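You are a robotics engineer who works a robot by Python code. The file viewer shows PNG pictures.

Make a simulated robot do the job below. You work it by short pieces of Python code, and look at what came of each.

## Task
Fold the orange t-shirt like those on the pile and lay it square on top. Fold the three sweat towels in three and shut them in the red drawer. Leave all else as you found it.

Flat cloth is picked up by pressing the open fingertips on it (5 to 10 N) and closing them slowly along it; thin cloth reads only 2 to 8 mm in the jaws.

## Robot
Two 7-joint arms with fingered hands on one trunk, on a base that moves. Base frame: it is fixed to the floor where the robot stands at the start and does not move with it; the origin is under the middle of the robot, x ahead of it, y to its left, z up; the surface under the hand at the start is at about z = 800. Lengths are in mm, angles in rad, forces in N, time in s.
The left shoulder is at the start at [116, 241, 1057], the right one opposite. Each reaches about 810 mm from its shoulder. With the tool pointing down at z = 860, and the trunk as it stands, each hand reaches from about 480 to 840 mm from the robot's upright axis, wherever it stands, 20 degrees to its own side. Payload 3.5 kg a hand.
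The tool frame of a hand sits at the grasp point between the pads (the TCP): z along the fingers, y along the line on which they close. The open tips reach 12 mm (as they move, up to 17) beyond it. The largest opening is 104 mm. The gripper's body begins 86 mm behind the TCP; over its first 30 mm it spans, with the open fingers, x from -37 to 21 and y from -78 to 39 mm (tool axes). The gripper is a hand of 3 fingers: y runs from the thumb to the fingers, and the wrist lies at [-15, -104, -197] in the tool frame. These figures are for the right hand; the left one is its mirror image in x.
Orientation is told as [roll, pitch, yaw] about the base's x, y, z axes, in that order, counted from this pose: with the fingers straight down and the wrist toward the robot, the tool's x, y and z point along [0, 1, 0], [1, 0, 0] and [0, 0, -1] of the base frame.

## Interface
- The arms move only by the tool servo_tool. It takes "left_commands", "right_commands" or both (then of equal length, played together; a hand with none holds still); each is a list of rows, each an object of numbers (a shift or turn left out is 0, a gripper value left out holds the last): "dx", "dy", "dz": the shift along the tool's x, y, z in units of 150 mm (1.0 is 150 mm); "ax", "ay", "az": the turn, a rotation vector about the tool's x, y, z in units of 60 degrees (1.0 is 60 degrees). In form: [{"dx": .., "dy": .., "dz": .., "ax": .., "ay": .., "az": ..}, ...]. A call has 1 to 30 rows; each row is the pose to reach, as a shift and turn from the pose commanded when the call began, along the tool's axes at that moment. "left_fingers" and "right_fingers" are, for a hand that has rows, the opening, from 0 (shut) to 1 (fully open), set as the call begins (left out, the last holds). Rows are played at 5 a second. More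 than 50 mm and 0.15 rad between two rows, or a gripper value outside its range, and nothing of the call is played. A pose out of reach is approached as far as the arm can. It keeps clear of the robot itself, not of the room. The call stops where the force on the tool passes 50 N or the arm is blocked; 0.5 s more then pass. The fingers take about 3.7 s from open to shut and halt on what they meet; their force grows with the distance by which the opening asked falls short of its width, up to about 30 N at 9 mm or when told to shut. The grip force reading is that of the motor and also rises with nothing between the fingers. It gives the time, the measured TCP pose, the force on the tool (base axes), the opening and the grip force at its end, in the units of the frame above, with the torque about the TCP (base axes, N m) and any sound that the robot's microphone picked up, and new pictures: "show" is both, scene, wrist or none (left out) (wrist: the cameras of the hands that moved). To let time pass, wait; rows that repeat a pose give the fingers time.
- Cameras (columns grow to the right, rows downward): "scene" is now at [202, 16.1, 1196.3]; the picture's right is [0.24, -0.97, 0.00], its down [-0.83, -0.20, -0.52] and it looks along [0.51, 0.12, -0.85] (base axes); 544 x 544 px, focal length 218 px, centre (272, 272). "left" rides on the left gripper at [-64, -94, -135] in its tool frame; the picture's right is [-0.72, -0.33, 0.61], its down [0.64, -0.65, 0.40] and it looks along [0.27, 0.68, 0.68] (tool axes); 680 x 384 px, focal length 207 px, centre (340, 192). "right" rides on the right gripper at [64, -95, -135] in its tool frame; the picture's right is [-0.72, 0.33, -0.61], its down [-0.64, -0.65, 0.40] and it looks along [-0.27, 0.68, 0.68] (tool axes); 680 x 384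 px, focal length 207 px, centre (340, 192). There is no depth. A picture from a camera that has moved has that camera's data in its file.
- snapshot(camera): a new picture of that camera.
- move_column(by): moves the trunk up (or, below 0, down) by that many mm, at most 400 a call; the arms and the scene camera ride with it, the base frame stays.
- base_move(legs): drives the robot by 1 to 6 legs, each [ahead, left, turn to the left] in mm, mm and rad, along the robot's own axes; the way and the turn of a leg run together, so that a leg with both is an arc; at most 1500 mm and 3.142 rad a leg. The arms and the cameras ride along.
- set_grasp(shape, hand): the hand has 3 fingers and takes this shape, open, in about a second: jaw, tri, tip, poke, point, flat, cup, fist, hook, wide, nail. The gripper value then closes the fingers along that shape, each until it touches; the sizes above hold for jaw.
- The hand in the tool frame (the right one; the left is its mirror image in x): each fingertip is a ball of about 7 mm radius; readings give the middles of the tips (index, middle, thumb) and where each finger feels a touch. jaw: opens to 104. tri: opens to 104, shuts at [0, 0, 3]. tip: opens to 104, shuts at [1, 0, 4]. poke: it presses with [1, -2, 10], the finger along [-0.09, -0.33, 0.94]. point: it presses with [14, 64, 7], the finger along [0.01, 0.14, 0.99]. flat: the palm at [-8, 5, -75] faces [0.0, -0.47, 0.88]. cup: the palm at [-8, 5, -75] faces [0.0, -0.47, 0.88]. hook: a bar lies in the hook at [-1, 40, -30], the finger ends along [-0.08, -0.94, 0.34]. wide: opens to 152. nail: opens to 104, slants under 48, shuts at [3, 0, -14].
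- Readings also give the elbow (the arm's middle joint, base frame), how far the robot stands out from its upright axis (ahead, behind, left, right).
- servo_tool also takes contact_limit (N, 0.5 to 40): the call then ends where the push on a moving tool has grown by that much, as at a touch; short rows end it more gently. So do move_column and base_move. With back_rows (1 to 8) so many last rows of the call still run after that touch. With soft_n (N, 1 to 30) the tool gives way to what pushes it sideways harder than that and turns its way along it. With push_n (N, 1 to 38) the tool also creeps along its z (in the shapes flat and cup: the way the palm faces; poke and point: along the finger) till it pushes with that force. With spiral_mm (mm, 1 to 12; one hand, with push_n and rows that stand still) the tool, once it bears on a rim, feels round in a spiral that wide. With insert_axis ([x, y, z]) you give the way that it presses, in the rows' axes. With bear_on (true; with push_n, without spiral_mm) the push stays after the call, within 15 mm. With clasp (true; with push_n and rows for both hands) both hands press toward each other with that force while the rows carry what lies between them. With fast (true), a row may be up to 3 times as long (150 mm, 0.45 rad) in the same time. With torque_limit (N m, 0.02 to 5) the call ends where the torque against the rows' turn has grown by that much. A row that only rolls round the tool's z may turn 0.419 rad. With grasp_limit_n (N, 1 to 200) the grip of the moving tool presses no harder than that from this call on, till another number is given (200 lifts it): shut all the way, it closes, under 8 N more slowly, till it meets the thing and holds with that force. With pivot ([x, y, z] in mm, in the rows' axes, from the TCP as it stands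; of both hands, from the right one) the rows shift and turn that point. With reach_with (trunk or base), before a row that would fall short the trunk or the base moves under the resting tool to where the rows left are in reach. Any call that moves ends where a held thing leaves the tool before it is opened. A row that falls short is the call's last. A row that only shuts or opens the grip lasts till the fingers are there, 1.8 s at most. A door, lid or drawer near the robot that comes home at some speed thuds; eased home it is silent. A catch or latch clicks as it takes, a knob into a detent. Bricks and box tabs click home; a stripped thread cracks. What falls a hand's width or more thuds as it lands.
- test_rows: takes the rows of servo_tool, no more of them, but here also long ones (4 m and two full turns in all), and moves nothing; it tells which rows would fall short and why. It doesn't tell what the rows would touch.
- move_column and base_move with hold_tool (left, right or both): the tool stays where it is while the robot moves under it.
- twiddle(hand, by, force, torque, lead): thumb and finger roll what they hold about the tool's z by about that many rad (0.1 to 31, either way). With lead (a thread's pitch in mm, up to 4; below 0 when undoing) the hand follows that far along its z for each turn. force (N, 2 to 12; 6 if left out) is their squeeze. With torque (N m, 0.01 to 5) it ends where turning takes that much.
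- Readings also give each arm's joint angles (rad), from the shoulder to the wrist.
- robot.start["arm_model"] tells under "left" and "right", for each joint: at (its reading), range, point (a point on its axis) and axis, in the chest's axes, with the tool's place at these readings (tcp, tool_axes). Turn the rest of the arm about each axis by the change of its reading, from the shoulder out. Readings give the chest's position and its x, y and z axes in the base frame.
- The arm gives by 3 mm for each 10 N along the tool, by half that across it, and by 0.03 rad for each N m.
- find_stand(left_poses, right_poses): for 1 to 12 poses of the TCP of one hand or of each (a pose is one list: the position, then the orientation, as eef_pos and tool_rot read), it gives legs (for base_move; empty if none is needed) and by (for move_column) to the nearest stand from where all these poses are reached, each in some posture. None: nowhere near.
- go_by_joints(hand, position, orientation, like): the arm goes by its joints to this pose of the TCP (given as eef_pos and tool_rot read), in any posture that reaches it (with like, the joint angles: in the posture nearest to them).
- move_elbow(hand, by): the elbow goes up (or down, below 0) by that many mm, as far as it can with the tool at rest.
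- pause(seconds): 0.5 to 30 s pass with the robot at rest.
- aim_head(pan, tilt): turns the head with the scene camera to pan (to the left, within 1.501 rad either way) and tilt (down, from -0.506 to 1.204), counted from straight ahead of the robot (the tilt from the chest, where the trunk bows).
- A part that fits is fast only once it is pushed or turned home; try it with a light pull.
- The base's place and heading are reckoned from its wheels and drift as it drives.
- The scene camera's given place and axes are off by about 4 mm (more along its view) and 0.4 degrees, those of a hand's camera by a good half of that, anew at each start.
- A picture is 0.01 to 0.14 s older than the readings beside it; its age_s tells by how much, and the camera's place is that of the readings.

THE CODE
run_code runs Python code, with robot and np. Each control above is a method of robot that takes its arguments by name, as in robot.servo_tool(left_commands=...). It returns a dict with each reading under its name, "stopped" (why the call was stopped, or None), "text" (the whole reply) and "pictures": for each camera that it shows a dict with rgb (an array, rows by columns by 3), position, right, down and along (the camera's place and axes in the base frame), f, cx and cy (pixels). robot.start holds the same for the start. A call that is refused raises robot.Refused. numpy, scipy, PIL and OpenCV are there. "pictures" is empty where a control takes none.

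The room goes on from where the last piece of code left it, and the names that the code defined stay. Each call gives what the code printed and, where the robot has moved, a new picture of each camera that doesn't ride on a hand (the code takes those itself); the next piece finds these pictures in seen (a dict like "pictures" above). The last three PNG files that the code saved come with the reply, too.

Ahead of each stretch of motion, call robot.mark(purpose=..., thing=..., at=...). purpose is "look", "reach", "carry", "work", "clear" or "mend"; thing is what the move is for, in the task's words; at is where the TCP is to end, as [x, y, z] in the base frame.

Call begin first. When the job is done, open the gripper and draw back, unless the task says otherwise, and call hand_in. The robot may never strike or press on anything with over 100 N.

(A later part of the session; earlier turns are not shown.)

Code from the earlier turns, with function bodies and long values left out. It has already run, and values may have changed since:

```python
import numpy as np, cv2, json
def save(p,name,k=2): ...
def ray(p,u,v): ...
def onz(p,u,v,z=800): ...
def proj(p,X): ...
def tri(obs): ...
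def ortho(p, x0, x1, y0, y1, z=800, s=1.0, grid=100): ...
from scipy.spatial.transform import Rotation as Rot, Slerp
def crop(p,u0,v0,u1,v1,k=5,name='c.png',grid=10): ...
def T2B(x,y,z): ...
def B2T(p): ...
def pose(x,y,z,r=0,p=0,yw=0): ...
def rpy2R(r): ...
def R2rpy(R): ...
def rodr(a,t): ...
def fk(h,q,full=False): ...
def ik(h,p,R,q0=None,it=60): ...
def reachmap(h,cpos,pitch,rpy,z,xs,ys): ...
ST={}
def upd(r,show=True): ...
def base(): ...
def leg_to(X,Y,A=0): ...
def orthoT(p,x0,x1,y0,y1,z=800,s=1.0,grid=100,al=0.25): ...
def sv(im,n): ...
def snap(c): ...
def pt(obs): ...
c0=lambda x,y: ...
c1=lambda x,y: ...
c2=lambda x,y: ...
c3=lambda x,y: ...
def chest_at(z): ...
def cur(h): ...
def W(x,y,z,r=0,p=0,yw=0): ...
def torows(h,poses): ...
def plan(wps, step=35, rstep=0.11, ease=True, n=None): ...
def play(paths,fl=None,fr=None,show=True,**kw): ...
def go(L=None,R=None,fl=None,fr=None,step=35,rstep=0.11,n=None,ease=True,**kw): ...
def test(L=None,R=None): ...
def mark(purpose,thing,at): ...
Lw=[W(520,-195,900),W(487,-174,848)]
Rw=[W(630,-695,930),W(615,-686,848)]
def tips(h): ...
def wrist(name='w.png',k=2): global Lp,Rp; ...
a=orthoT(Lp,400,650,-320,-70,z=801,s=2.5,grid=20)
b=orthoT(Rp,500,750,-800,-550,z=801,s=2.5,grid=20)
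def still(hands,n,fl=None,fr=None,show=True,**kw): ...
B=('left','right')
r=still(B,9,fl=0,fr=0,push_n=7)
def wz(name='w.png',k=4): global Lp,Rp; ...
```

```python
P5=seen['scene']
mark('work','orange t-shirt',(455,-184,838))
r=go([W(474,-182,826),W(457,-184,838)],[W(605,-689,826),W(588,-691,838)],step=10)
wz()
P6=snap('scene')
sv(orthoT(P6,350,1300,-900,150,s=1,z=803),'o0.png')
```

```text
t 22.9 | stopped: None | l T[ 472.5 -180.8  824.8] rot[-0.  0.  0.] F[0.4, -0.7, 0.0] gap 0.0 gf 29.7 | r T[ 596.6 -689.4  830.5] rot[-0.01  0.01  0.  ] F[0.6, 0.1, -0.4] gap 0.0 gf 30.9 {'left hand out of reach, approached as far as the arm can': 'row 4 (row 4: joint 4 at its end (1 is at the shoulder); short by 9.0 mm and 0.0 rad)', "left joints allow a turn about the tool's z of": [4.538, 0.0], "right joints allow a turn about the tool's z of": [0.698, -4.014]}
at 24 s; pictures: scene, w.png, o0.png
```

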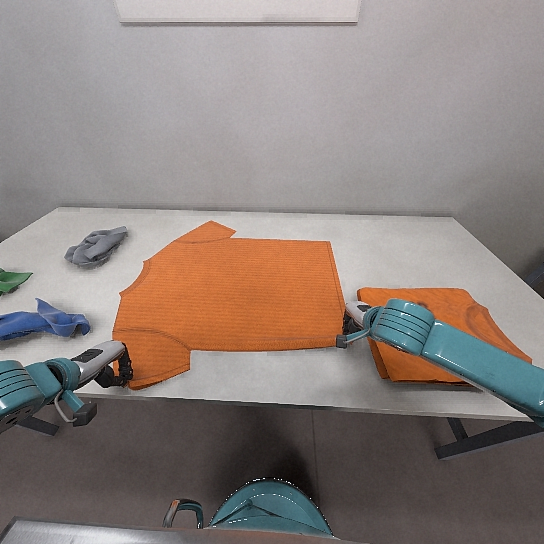

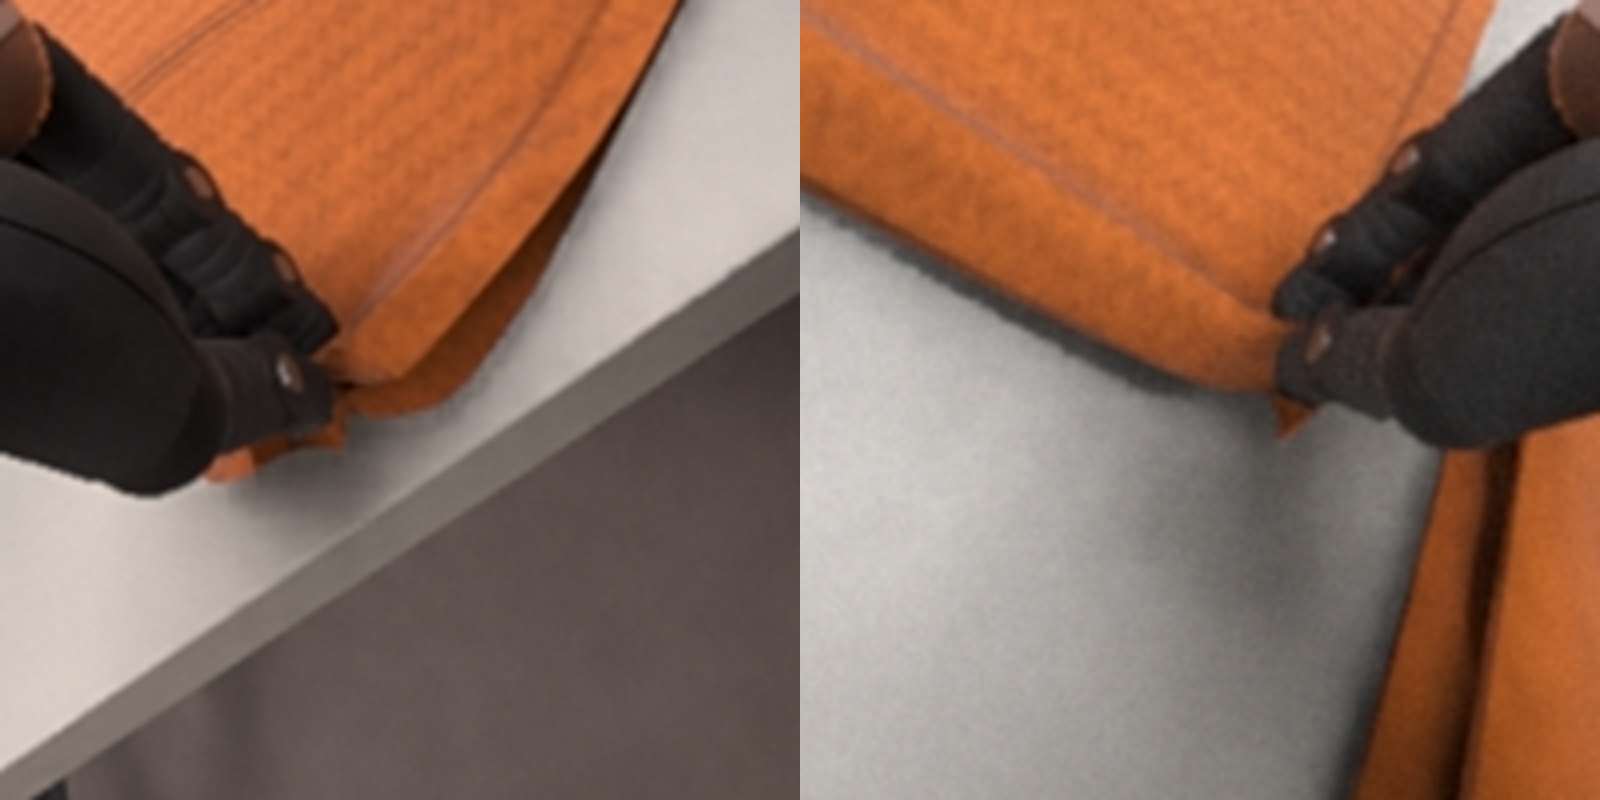

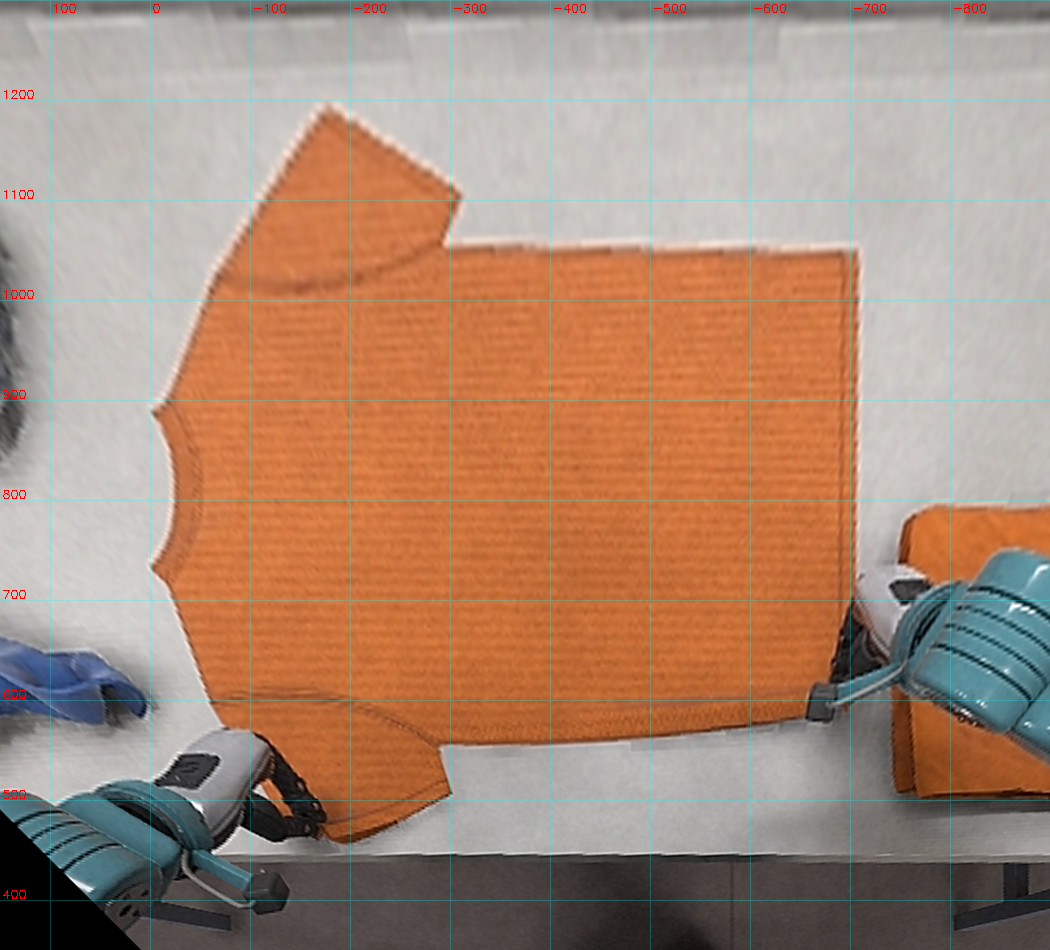

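```python
mark('work','orange t-shirt',(304,-189,825))
r=upd(robot.base_move(legs=[[-168,-8,0]]))
P7=r['pictures']['scene'];print(base())
wz()
sv(orthoT(P7,200,1150,-1150,150,s=1,z=803),'o0.png')
```

```text
t 26.1 | stopped: None | l T[ 301.4 -187.3  823.9] rot[-0.  0.  0.] F[0.3, -0.4, 0.3] gap 0.0 gf 29.6 | r T[ 426.  -696.5  830.3] rot[-0.01  0.01  0.  ] F[1.0, 0.1, -0.6] gap 0.0 gf 30.3 
[-3.95285693e+01 -5.17028222e+02 -6.91377551e-03]
at 26 s; pictures: scene, w.png, o0.png
```

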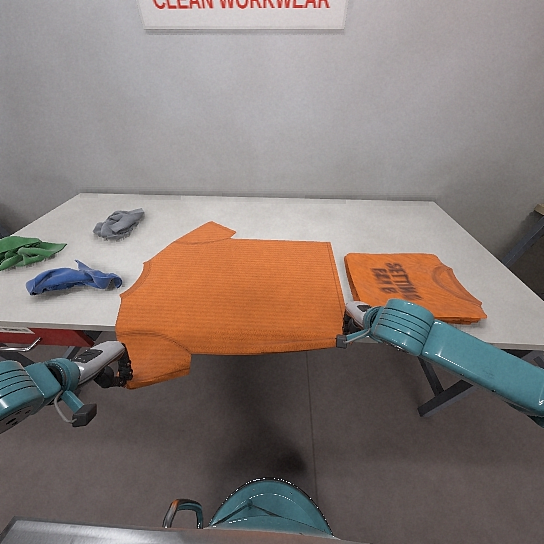

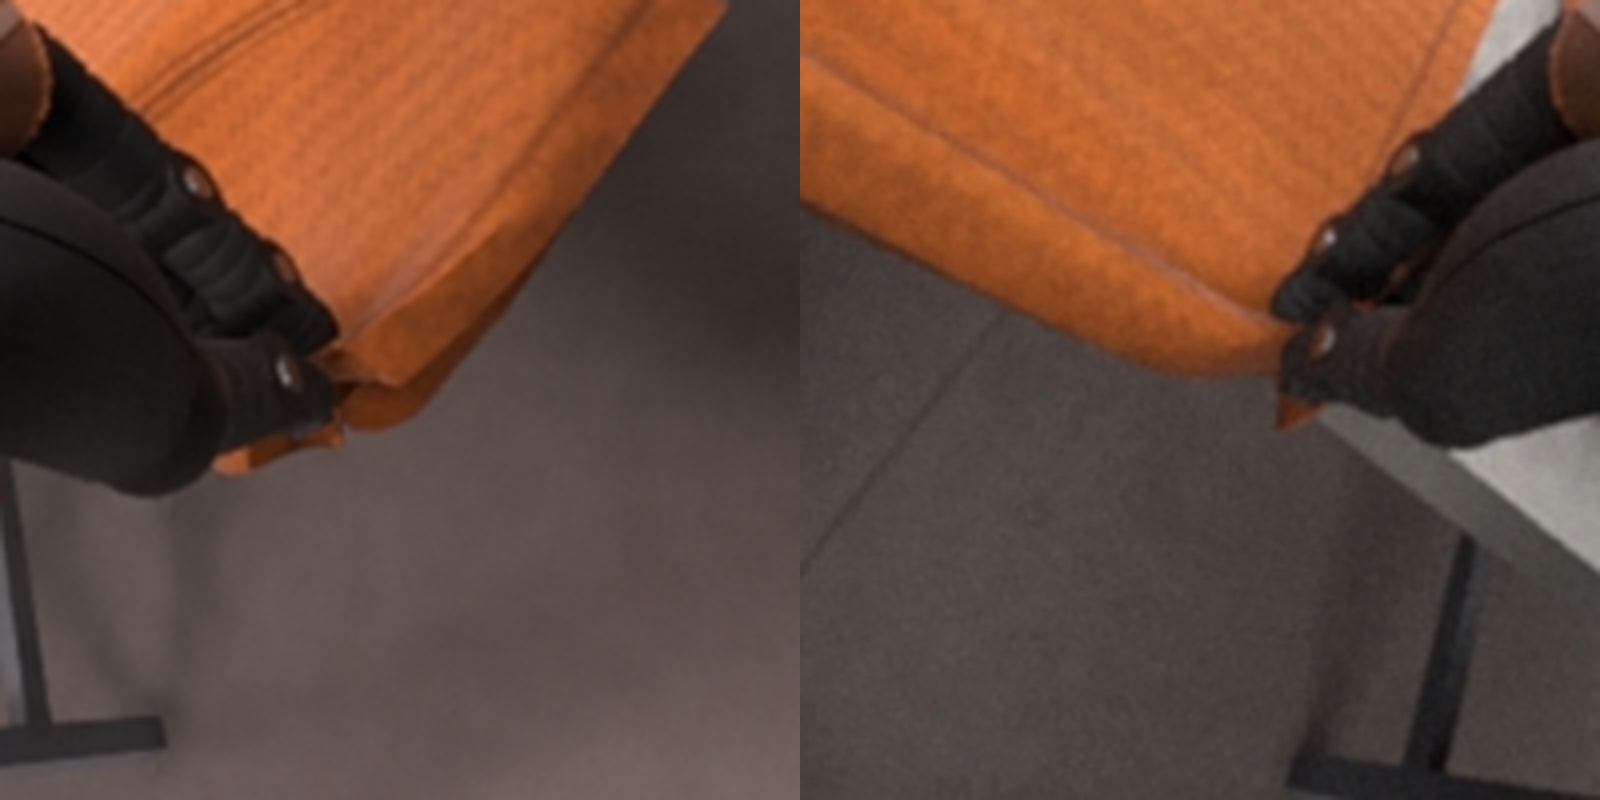

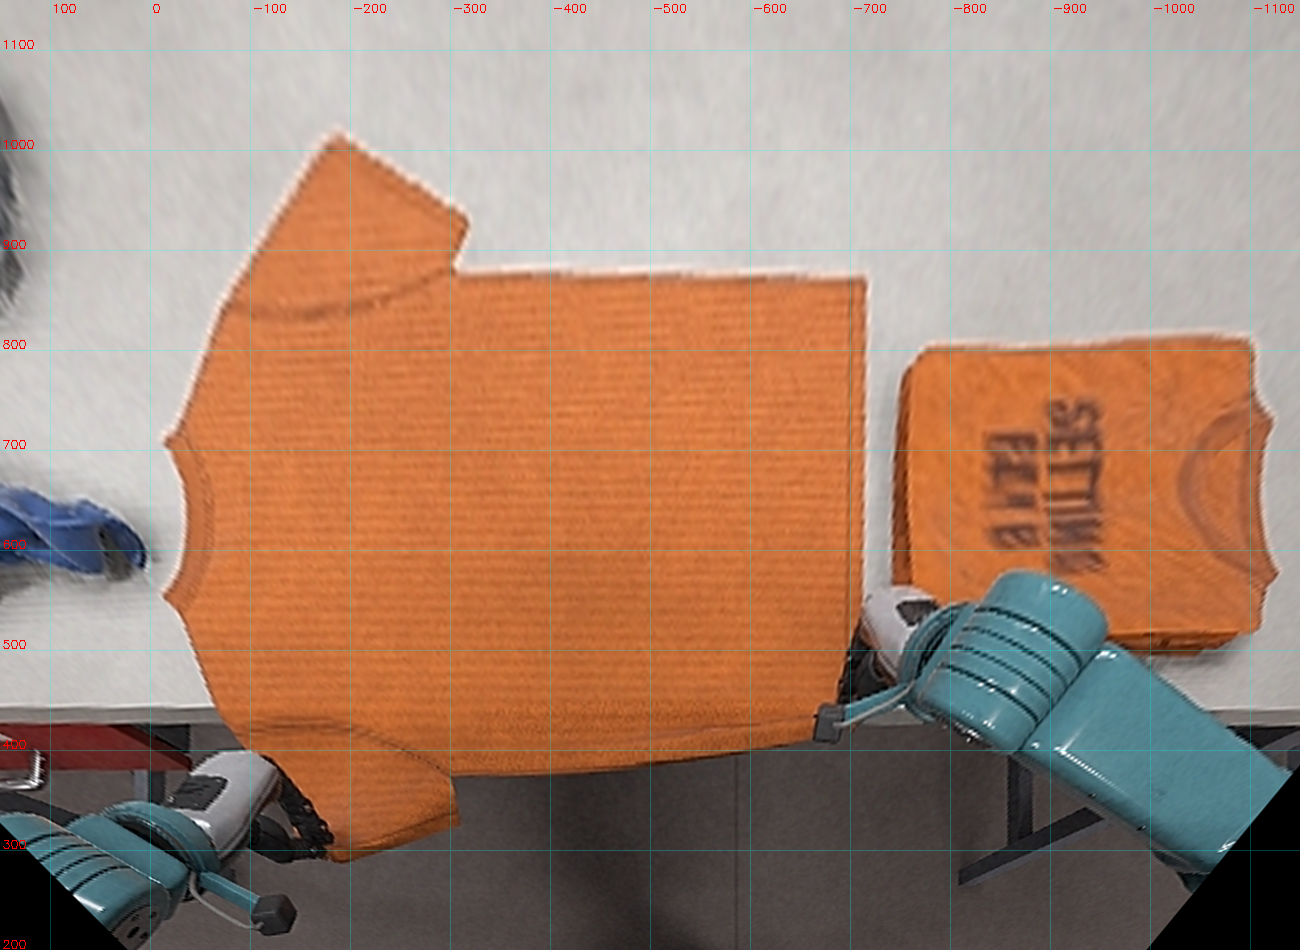

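```python
def feas(h,wp,bx=None,cz=None,q0=None):
    bx=base() if bx is None else np.array(list(bx)+[0]*(3-len(bx)),float);cz=ST['chest position'][2] if cz is None else cz
    c,pt_=chest_at(cz);C=Rot.from_euler('y',pt_).as_matrix();Rb=Rot.from_euler('z',bx[2]).as_matrix()
    out=[];q=ST[h+'_joint angles'] if q0 is None else q0
    for p,R in wp:
        pl=C.T@(Rb.T@(p-[bx[0],bx[1],0])-c);Rl=C.T@Rb.T@R
        q2,e=ik(h,pl,Rl,q)
        if e>2:
            q3,e3=ik(h,pl,Rl)
            if e3<e:q2,e=q3,e3
        q=q2;out.append('ok(%.2f)'%q[3] if e<2 else 'NO(%.0f)'%e)
    return ' '.join(out)
Lw=[W(337,-187,895,0,0.05),W(410,-187,962,0,0.18),W(490,-187,985,0,0.3),W(570,-187,966,0,0.4)]
Rw=[W(435,-696,845,0,0.05),W(455,-696,860,0,0.18),W(482,-696,866,0,0.3),W(507,-696,859,0,0.4)]
print(feas('left',Lw),'|',feas('right',Rw))
print(feas('left',[Lw[-1],W(676,-187,824,0,0.5)],(160,-500)),feas('right',[Rw[-1],W(537,-696,824,0,0.5)],(160,-500)))
test(Lw,Rw)
```

```text
NO(7) ok(2.19) ok(1.72) ok(1.14) | ok(2.16) ok(2.00) ok(1.78) ok(1.54)
ok(2.16) ok(1.52) ok(2.41) ok(2.17)
every row is in reach
left fingertips at the last pose, as now bent (base frame): [[440.0, -408.0, 964.0], [448.0, -393.0, 962.0], [435.0, -397.0, 967.0]]
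right fingertips at the last pose, as now bent (base frame): [[183.0, -838.0, 855.0], [175.0, -854.0, 856.0], [172.0, -842.0, 859.0]]
at 29 s; pictures: scene
```

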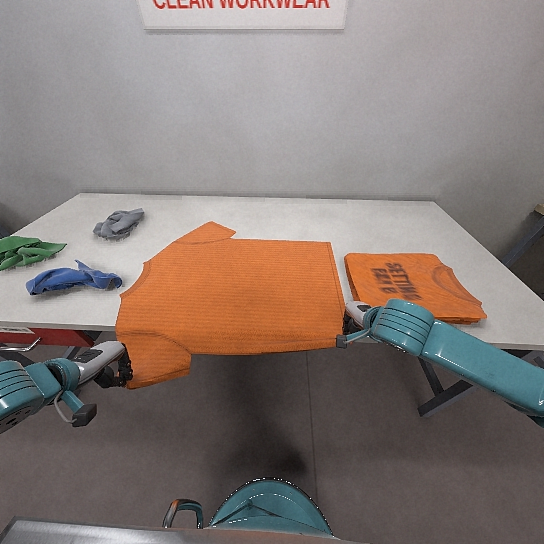

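```python
Lw[0]=W(345,-187,890,0,0.12)
mark('work','orange t-shirt',(676,-187,824))
r=go(Lw,Rw,step=28)
r=upd(robot.base_move(legs=[leg_to(160,-505,0)],hold_tool='both'));print(base())
P8=r['pictures']['scene']
wrist(k=1.5)
sv(orthoT(P8,350,1100,-900,100,s=1.2,z=803),'o0.png')
```

```text
t 33.6 | stopped: None | l T[ 569.9 -187.5  965.8] rot[0.  0.4 0. ] F[0.0, -0.4, 0.7] gap 0.0 gf 30.3 | r T[ 506.4 -696.5  859.3] rot[0.  0.4 0. ] F[1.6, -0.5, -0.9] gap 0.0 gf 29.9 {"left joints allow a turn about the tool's z of": [0.698, -1.396], "right joints allow a turn about the tool's z of": [1.571, -1.571]}
t 38.3 | stopped: None | l T[ 573.5 -185.8  966.4] rot[0.  0.4 0. ] F[0.1, -0.7, 1.1] gap 0.0 gf 29.4 | r T[ 510.9 -695.6  858.9] rot[-0.   0.4 -0. ] F[2.5, -0.6, -0.9] gap 0.0 gf 30.0 
[ 1.60980904e+02 -5.03899582e+02  3.08622449e-03]
at 39 s; pictures: scene, w.png, o0.png
```

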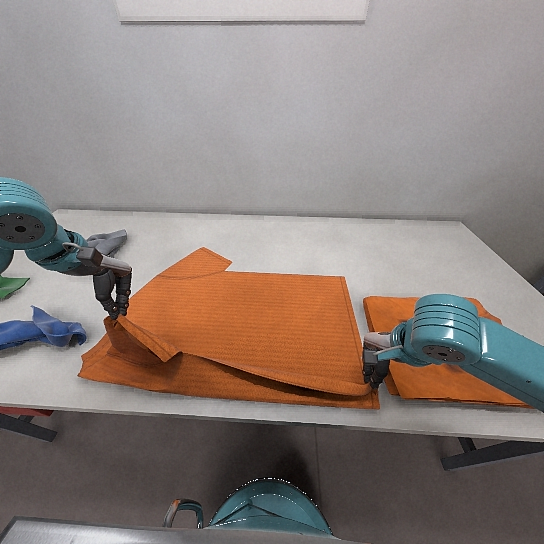

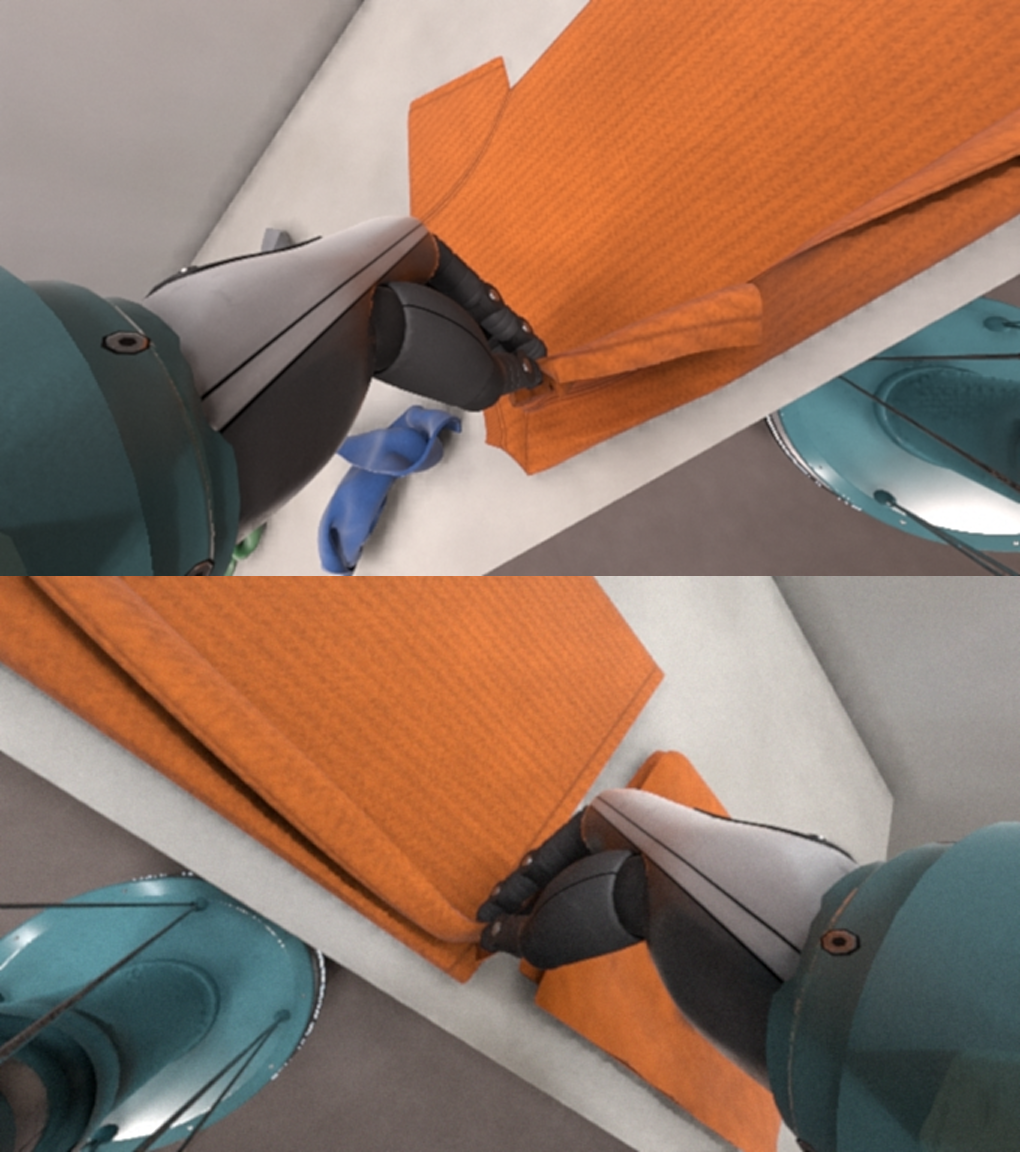

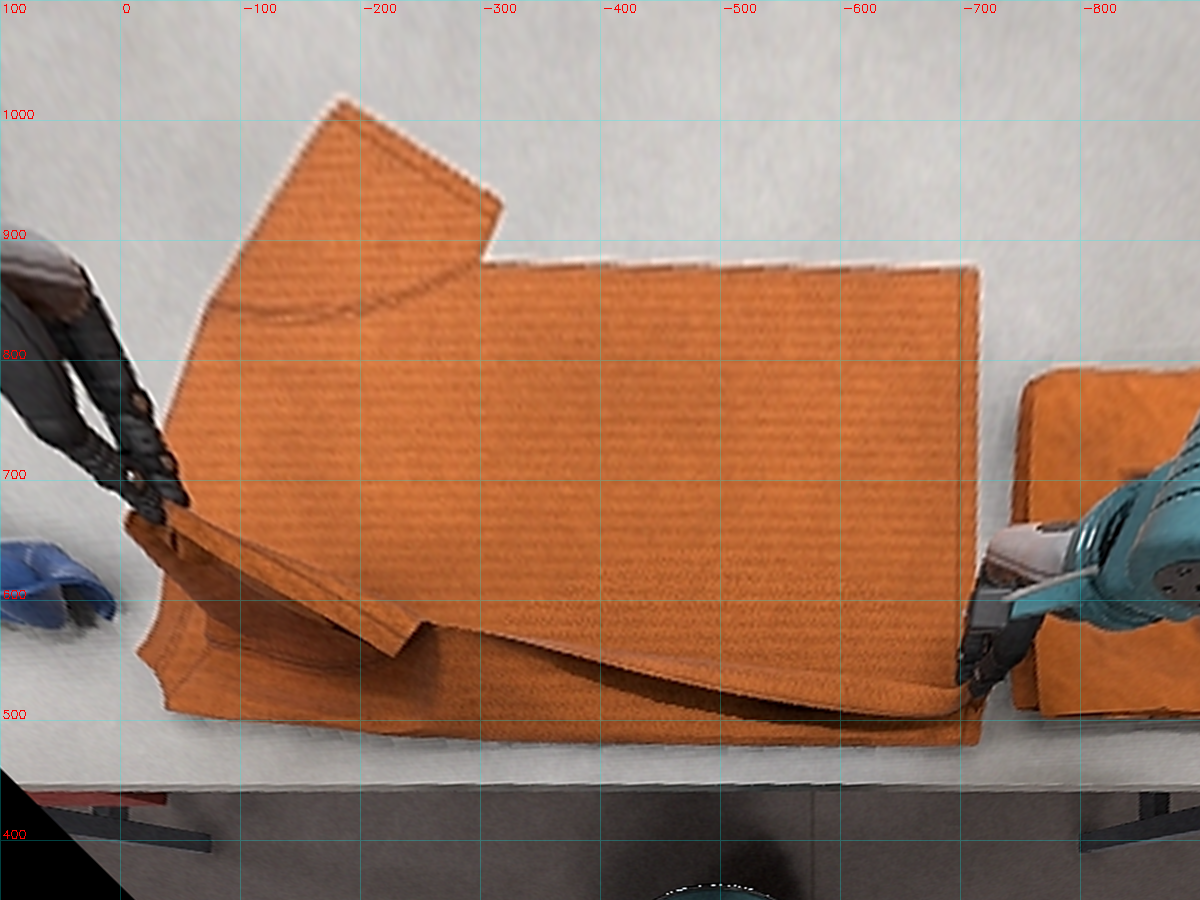

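```python
r=go([W(630,-187,915,0,0.45),W(674,-187,832,0,0.5)],[W(526,-696,849,0,0.45),W(540,-696,829,0,0.5)],step=25)
P8=snap('scene')
wrist(k=1.5)
sv(orthoT(P8,350,1100,-900,100,s=1.2,z=806),'o0.png')
```

```text
t 41.2 | stopped: None | l T[ 673.8 -187.5  831.9] rot[-0.   0.5 -0. ] F[-0.5, -0.4, 2.0] gap 0.0 gf 30.0 | r T[ 539.5 -695.9  828.9] rot[0.  0.5 0. ] F[2.0, -0.4, -0.4] gap 0.0 gf 30.1 {"left joints allow a turn about the tool's z of": [1.396, -1.92], "right joints allow a turn about the tool's z of": [2.269, -3.665]}
at 41 s; pictures: scene, w.png, o0.png
```

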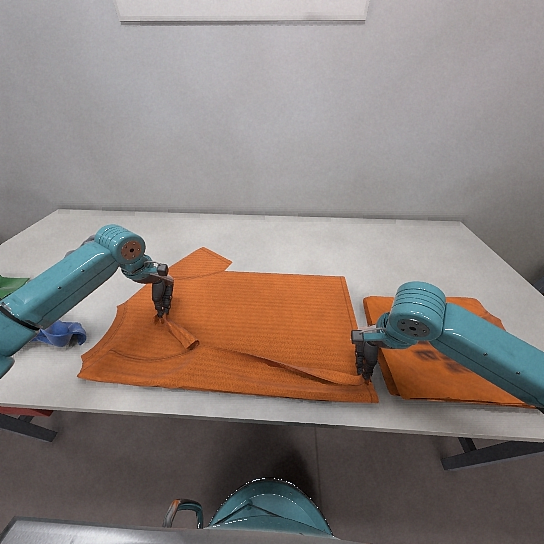

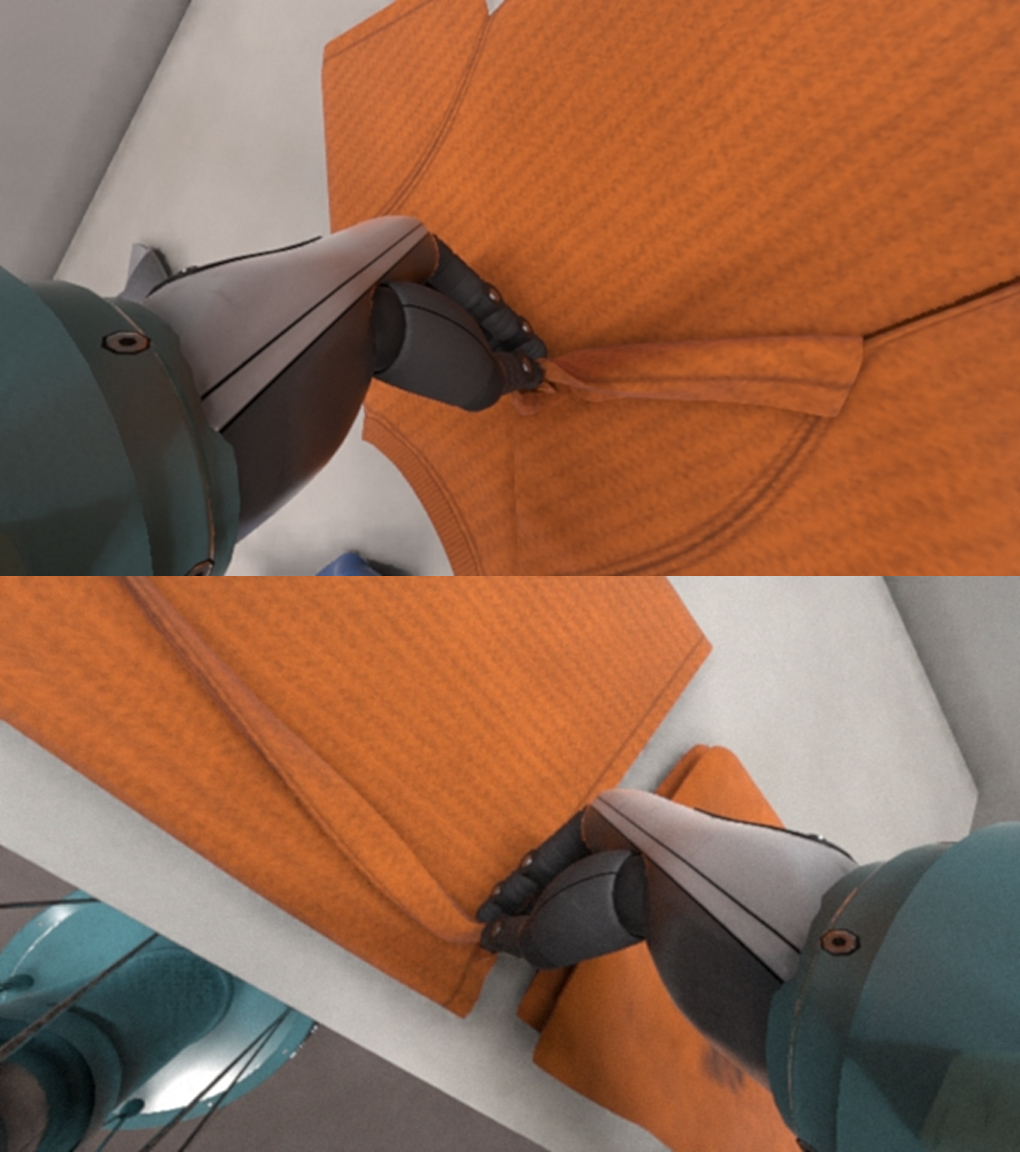

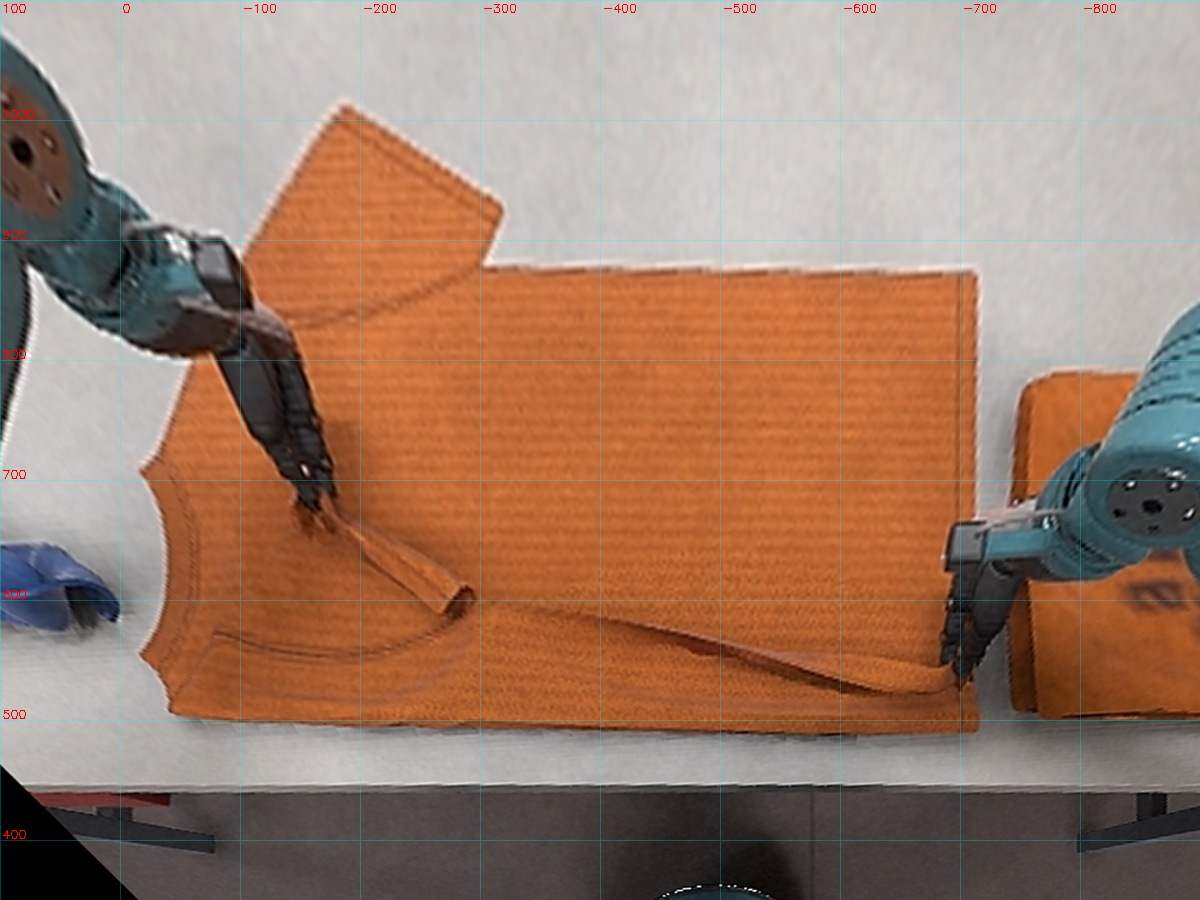

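```python
mark('clear','orange t-shirt',(690,-187,880))
r=go([W(676,-187,838,0,0.45)],[W(543,-696,836,0,0.45)],fl=0.33,fr=0.33,n=6,ease=False)
wz('w0.png')
r=go([W(715,-187,885,0,0.25)],[W(585,-696,885,0,0.25)],step=25)
P8=snap('scene')
wrist(k=1.5)
sv(orthoT(P8,350,1100,-900,100,s=1.2,z=806),'o0.png')
```

```text
t 42.9 | stopped: None | l T[ 675.9 -186.8  838.6] rot[0.   0.45 0.  ] F[-0.7, -0.5, 1.2] gap 35.0 gf 0.1 | r T[ 543.  -695.8  836.1] rot[-0.    0.45 -0.  ] F[1.9, -0.5, -1.0] gap 34.5 gf 0.1 {"left joints allow a turn about the tool's z of": [1.396, -1.92], "right joints allow a turn about the tool's z of": [2.269, -3.84]}
t 44.5 | stopped: None | l T[ 715.  -187.1  885. ] rot[-0.    0.25  0.  ] F[-0.2, 0.2, 0.8] gap 35.0 gf 0.1 | r T[ 585.1 -696.5  885.1] rot[0.   0.24 0.  ] F[1.1, -0.4, -0.7] gap 34.5 gf 0.0 {"left joints allow a turn about the tool's z of": [1.571, -2.094], "right joints allow a turn about the tool's z of": [2.269, -4.014]}
at 45 s; pictures: scene, w0.png, w.png, o0.png
```

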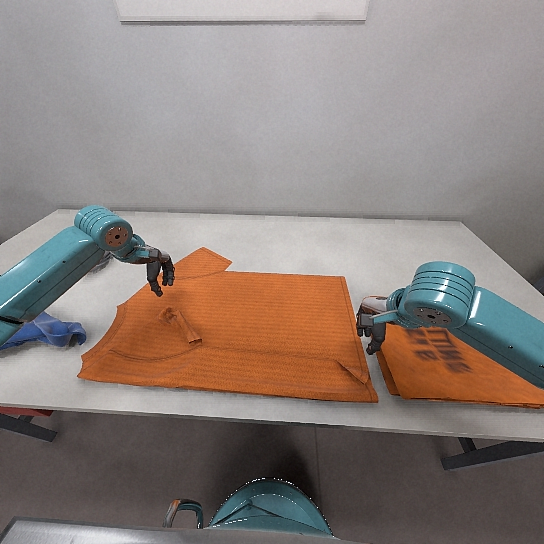

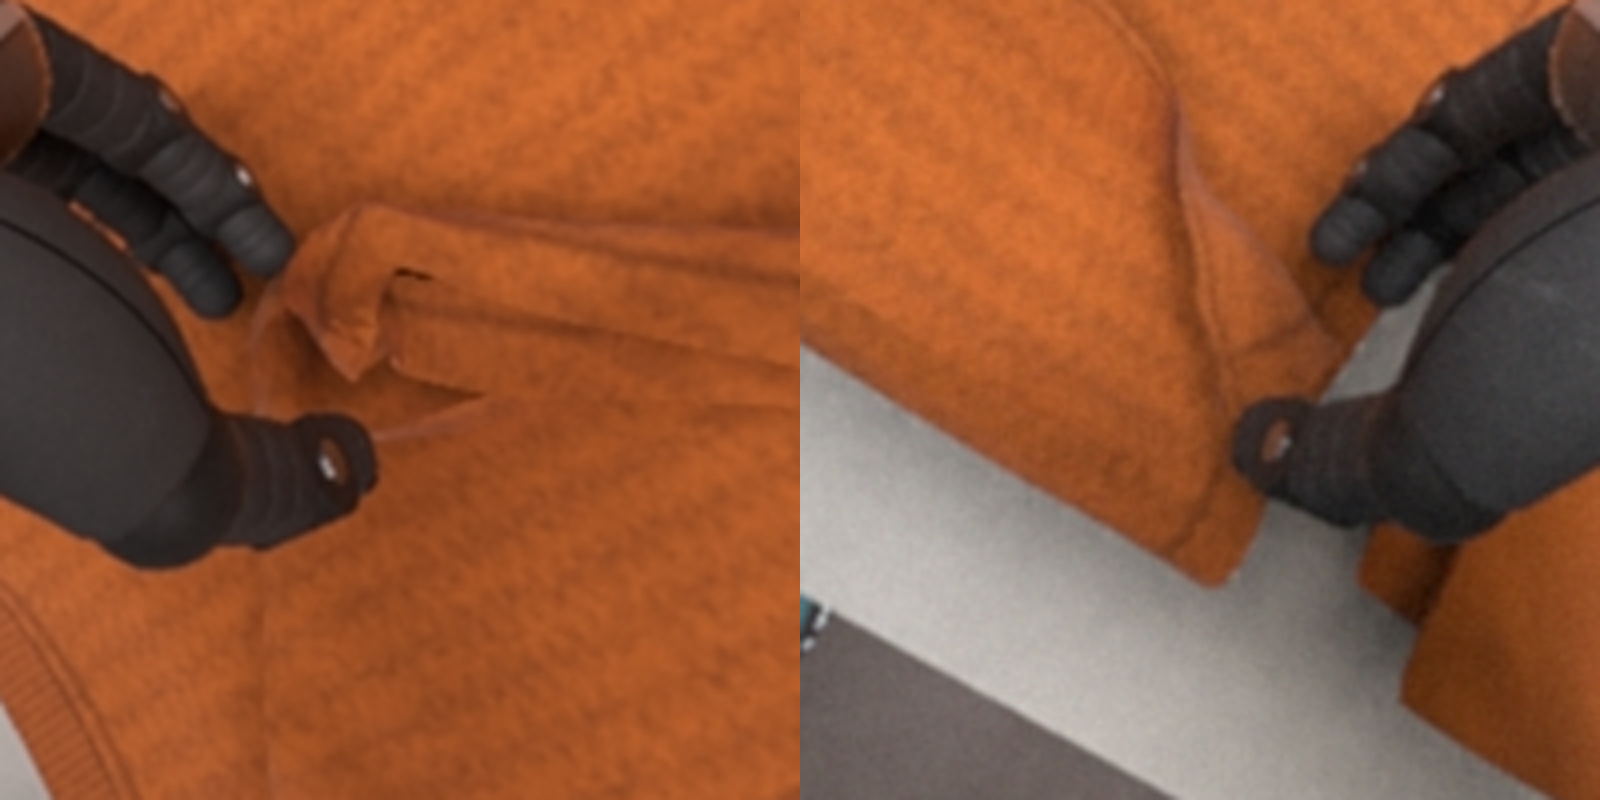

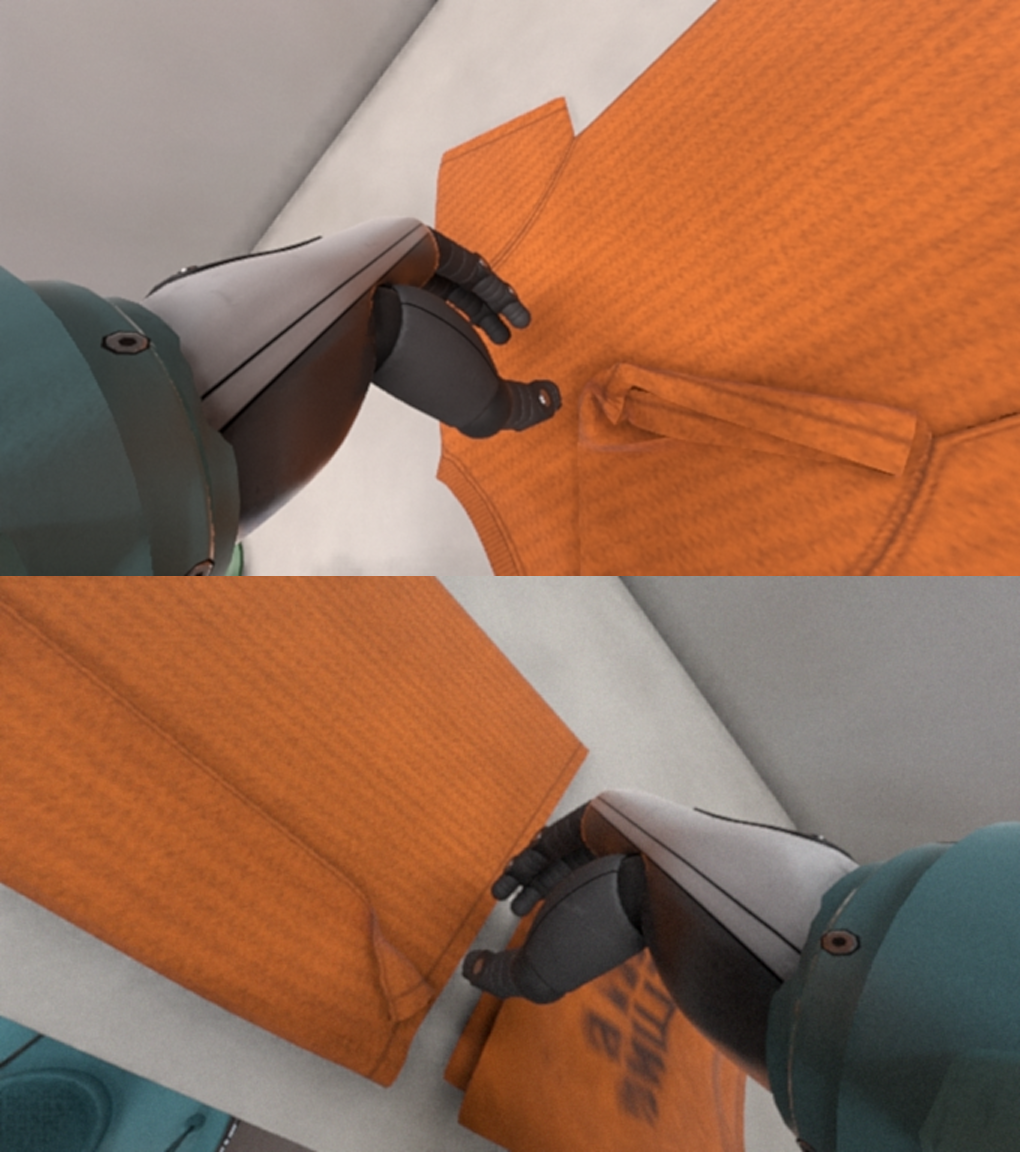

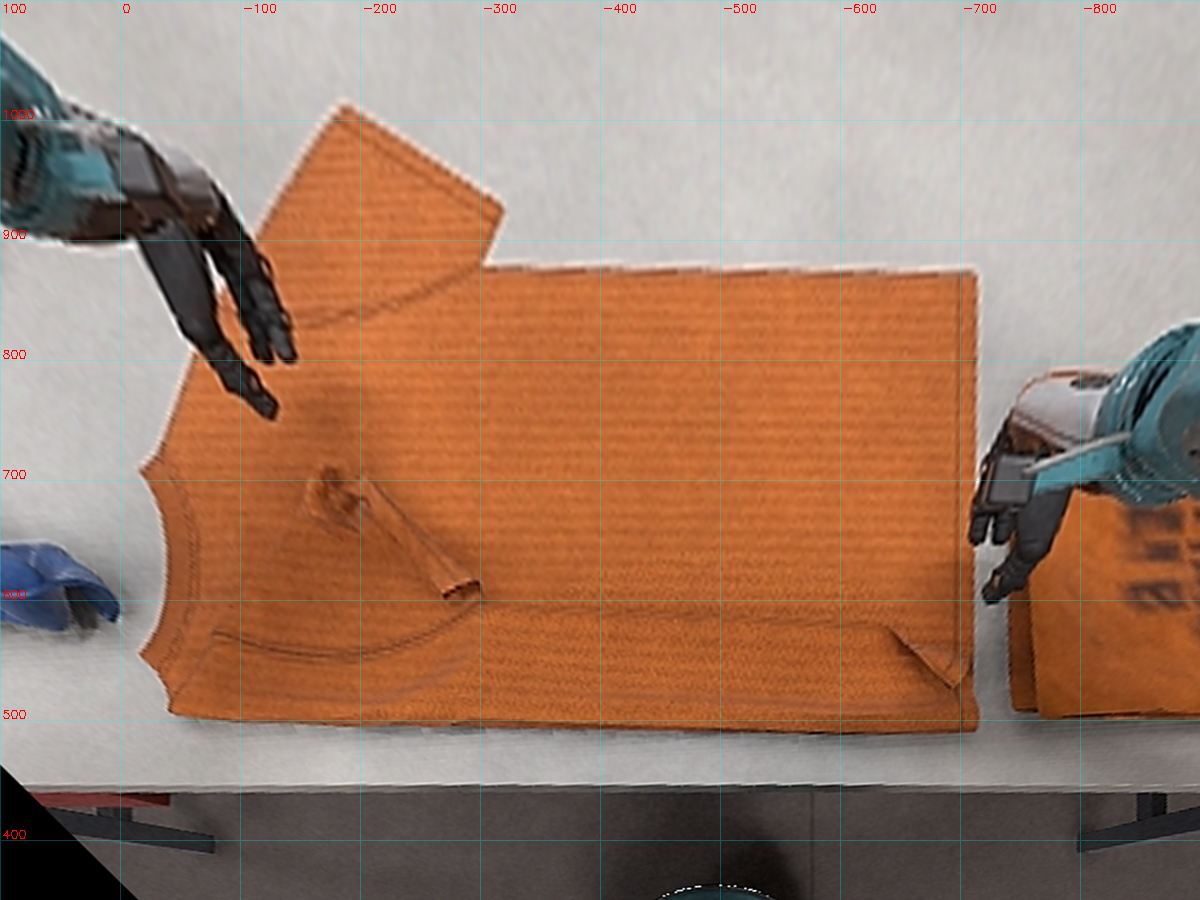

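```python
a=orthoT(Lp,540,790,-350,-100,z=812,s=2.8,grid=20);b=orthoT(Rp,440,690,-800,-550,z=810,s=2.8,grid=20)
sv(np.hstack([a,b]),'o0.png')
w_=lambda p,x,y,oy=0:(p,x/1.5,(y-oy)/1.5)
crop(P8,140,290,220,360,k=10,name='c0.png');crop(P8,320,340,400,410,k=10,name='c1.png')
```

```text
at 45 s; pictures: o0.png, c0.png, c1.png
```

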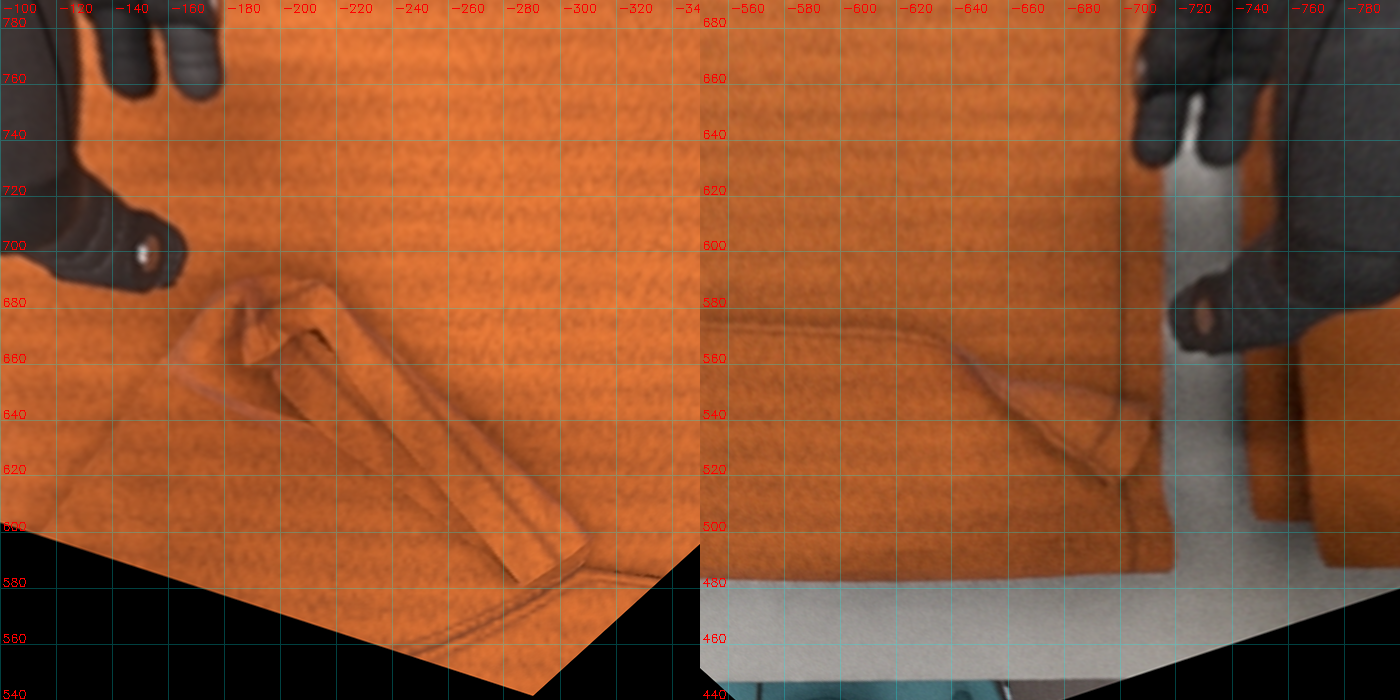

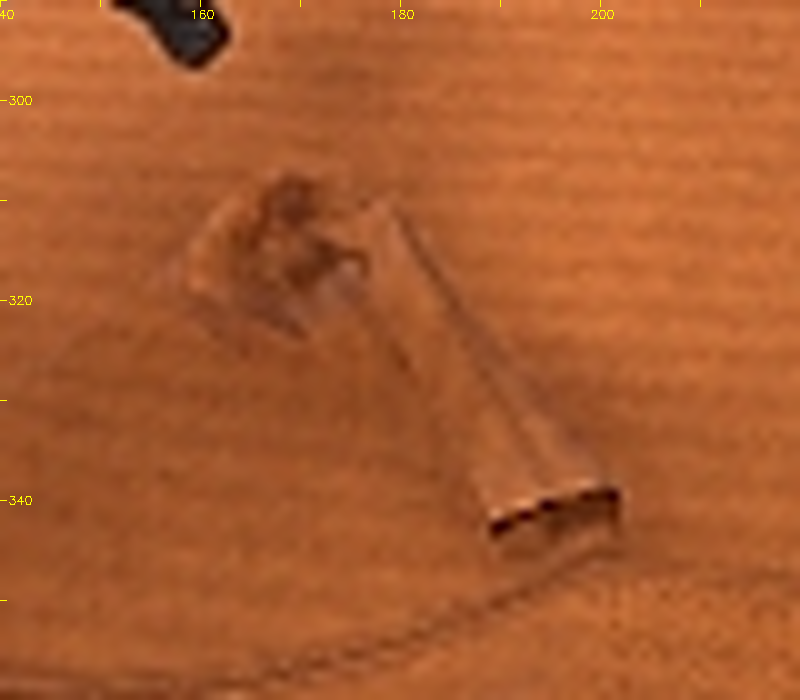

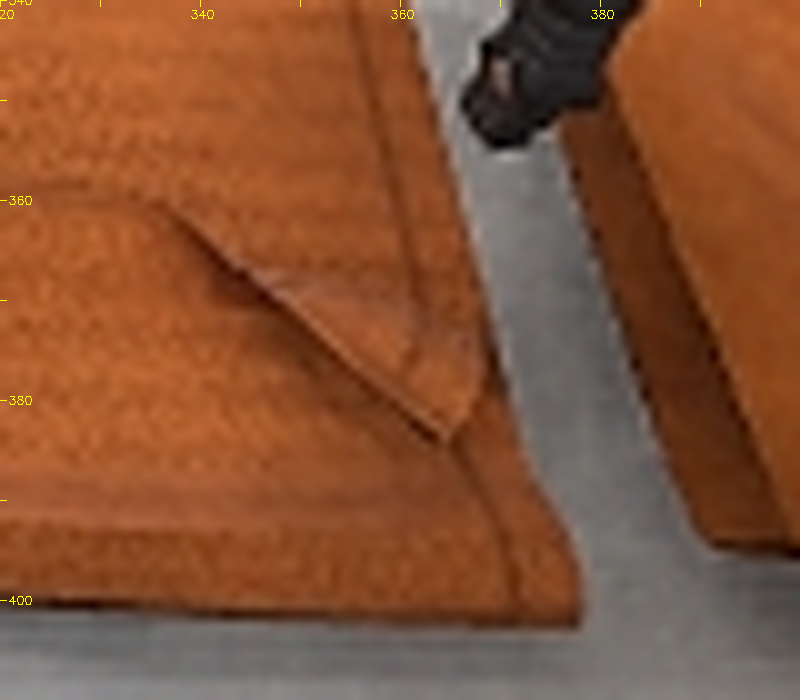

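```python
mark('work','orange t-shirt',(705,-255,823))
r=go([W(640,-190,862,0,0.1,0.35),W(607,-198,835,0,0,0.6),W(610,-200,822,0,0,0.6)],[W(515,-690,866,0,0.1),W(477,-688,838),W(478,-688,822)],fl=0.65,step=30)
r=go([W(680,-240,822,0,0,0.6),W(712,-258,824,0,0,0.55),W(745,-255,865,0,0,0.35)],[W(550,-693,822),W(590,-695,824),W(630,-695,865)],step=18)
P8=snap('scene')
wrist(k=1.5)
sv(orthoT(P8,350,1100,-900,100,s=1.2,z=806),'o0.png')
```

```text
t 45.8 | stopped: None | l T[ 651.8 -188.9  867.6] rot[0.   0.12 0.28] F[0.1, -0.2, 0.5] gap 67.4 gf 0.2 | r T[ 534.8 -690.9  872.6] rot[0.   0.15 0.  ] F[0.8, -0.3, 0.0] gap 34.5 gf 0.0 {'right hand out of reach, approached as far as the arm can': 'row 4 (row 4: joint 4 at its end (1 is at the shoulder); short by 8.0 mm and 0.017 rad)', "left joints allow a turn about the tool's z of": [3.665, -2.094], "right joints allow a turn about the tool's z of": [1.396, -4.363]}
t 48.9 | stopped: None | l T[ 744.8 -254.5  863.9] rot[0.   0.   0.35] F[0.0, 0.2, -0.2] gap 67.4 gf 0.0 | r T[ 629.5 -695.1  865.7] rot[-0.  0.  0.] F[0.2, 0.3, -0.2] gap 34.5 gf 0.0 {"left joints allow a turn about the tool's z of": [2.269, -1.92], "right joints allow a turn about the tool's z of": [0.524, -4.014]}
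at 49 s; pictures: scene, w.png, o0.png
```

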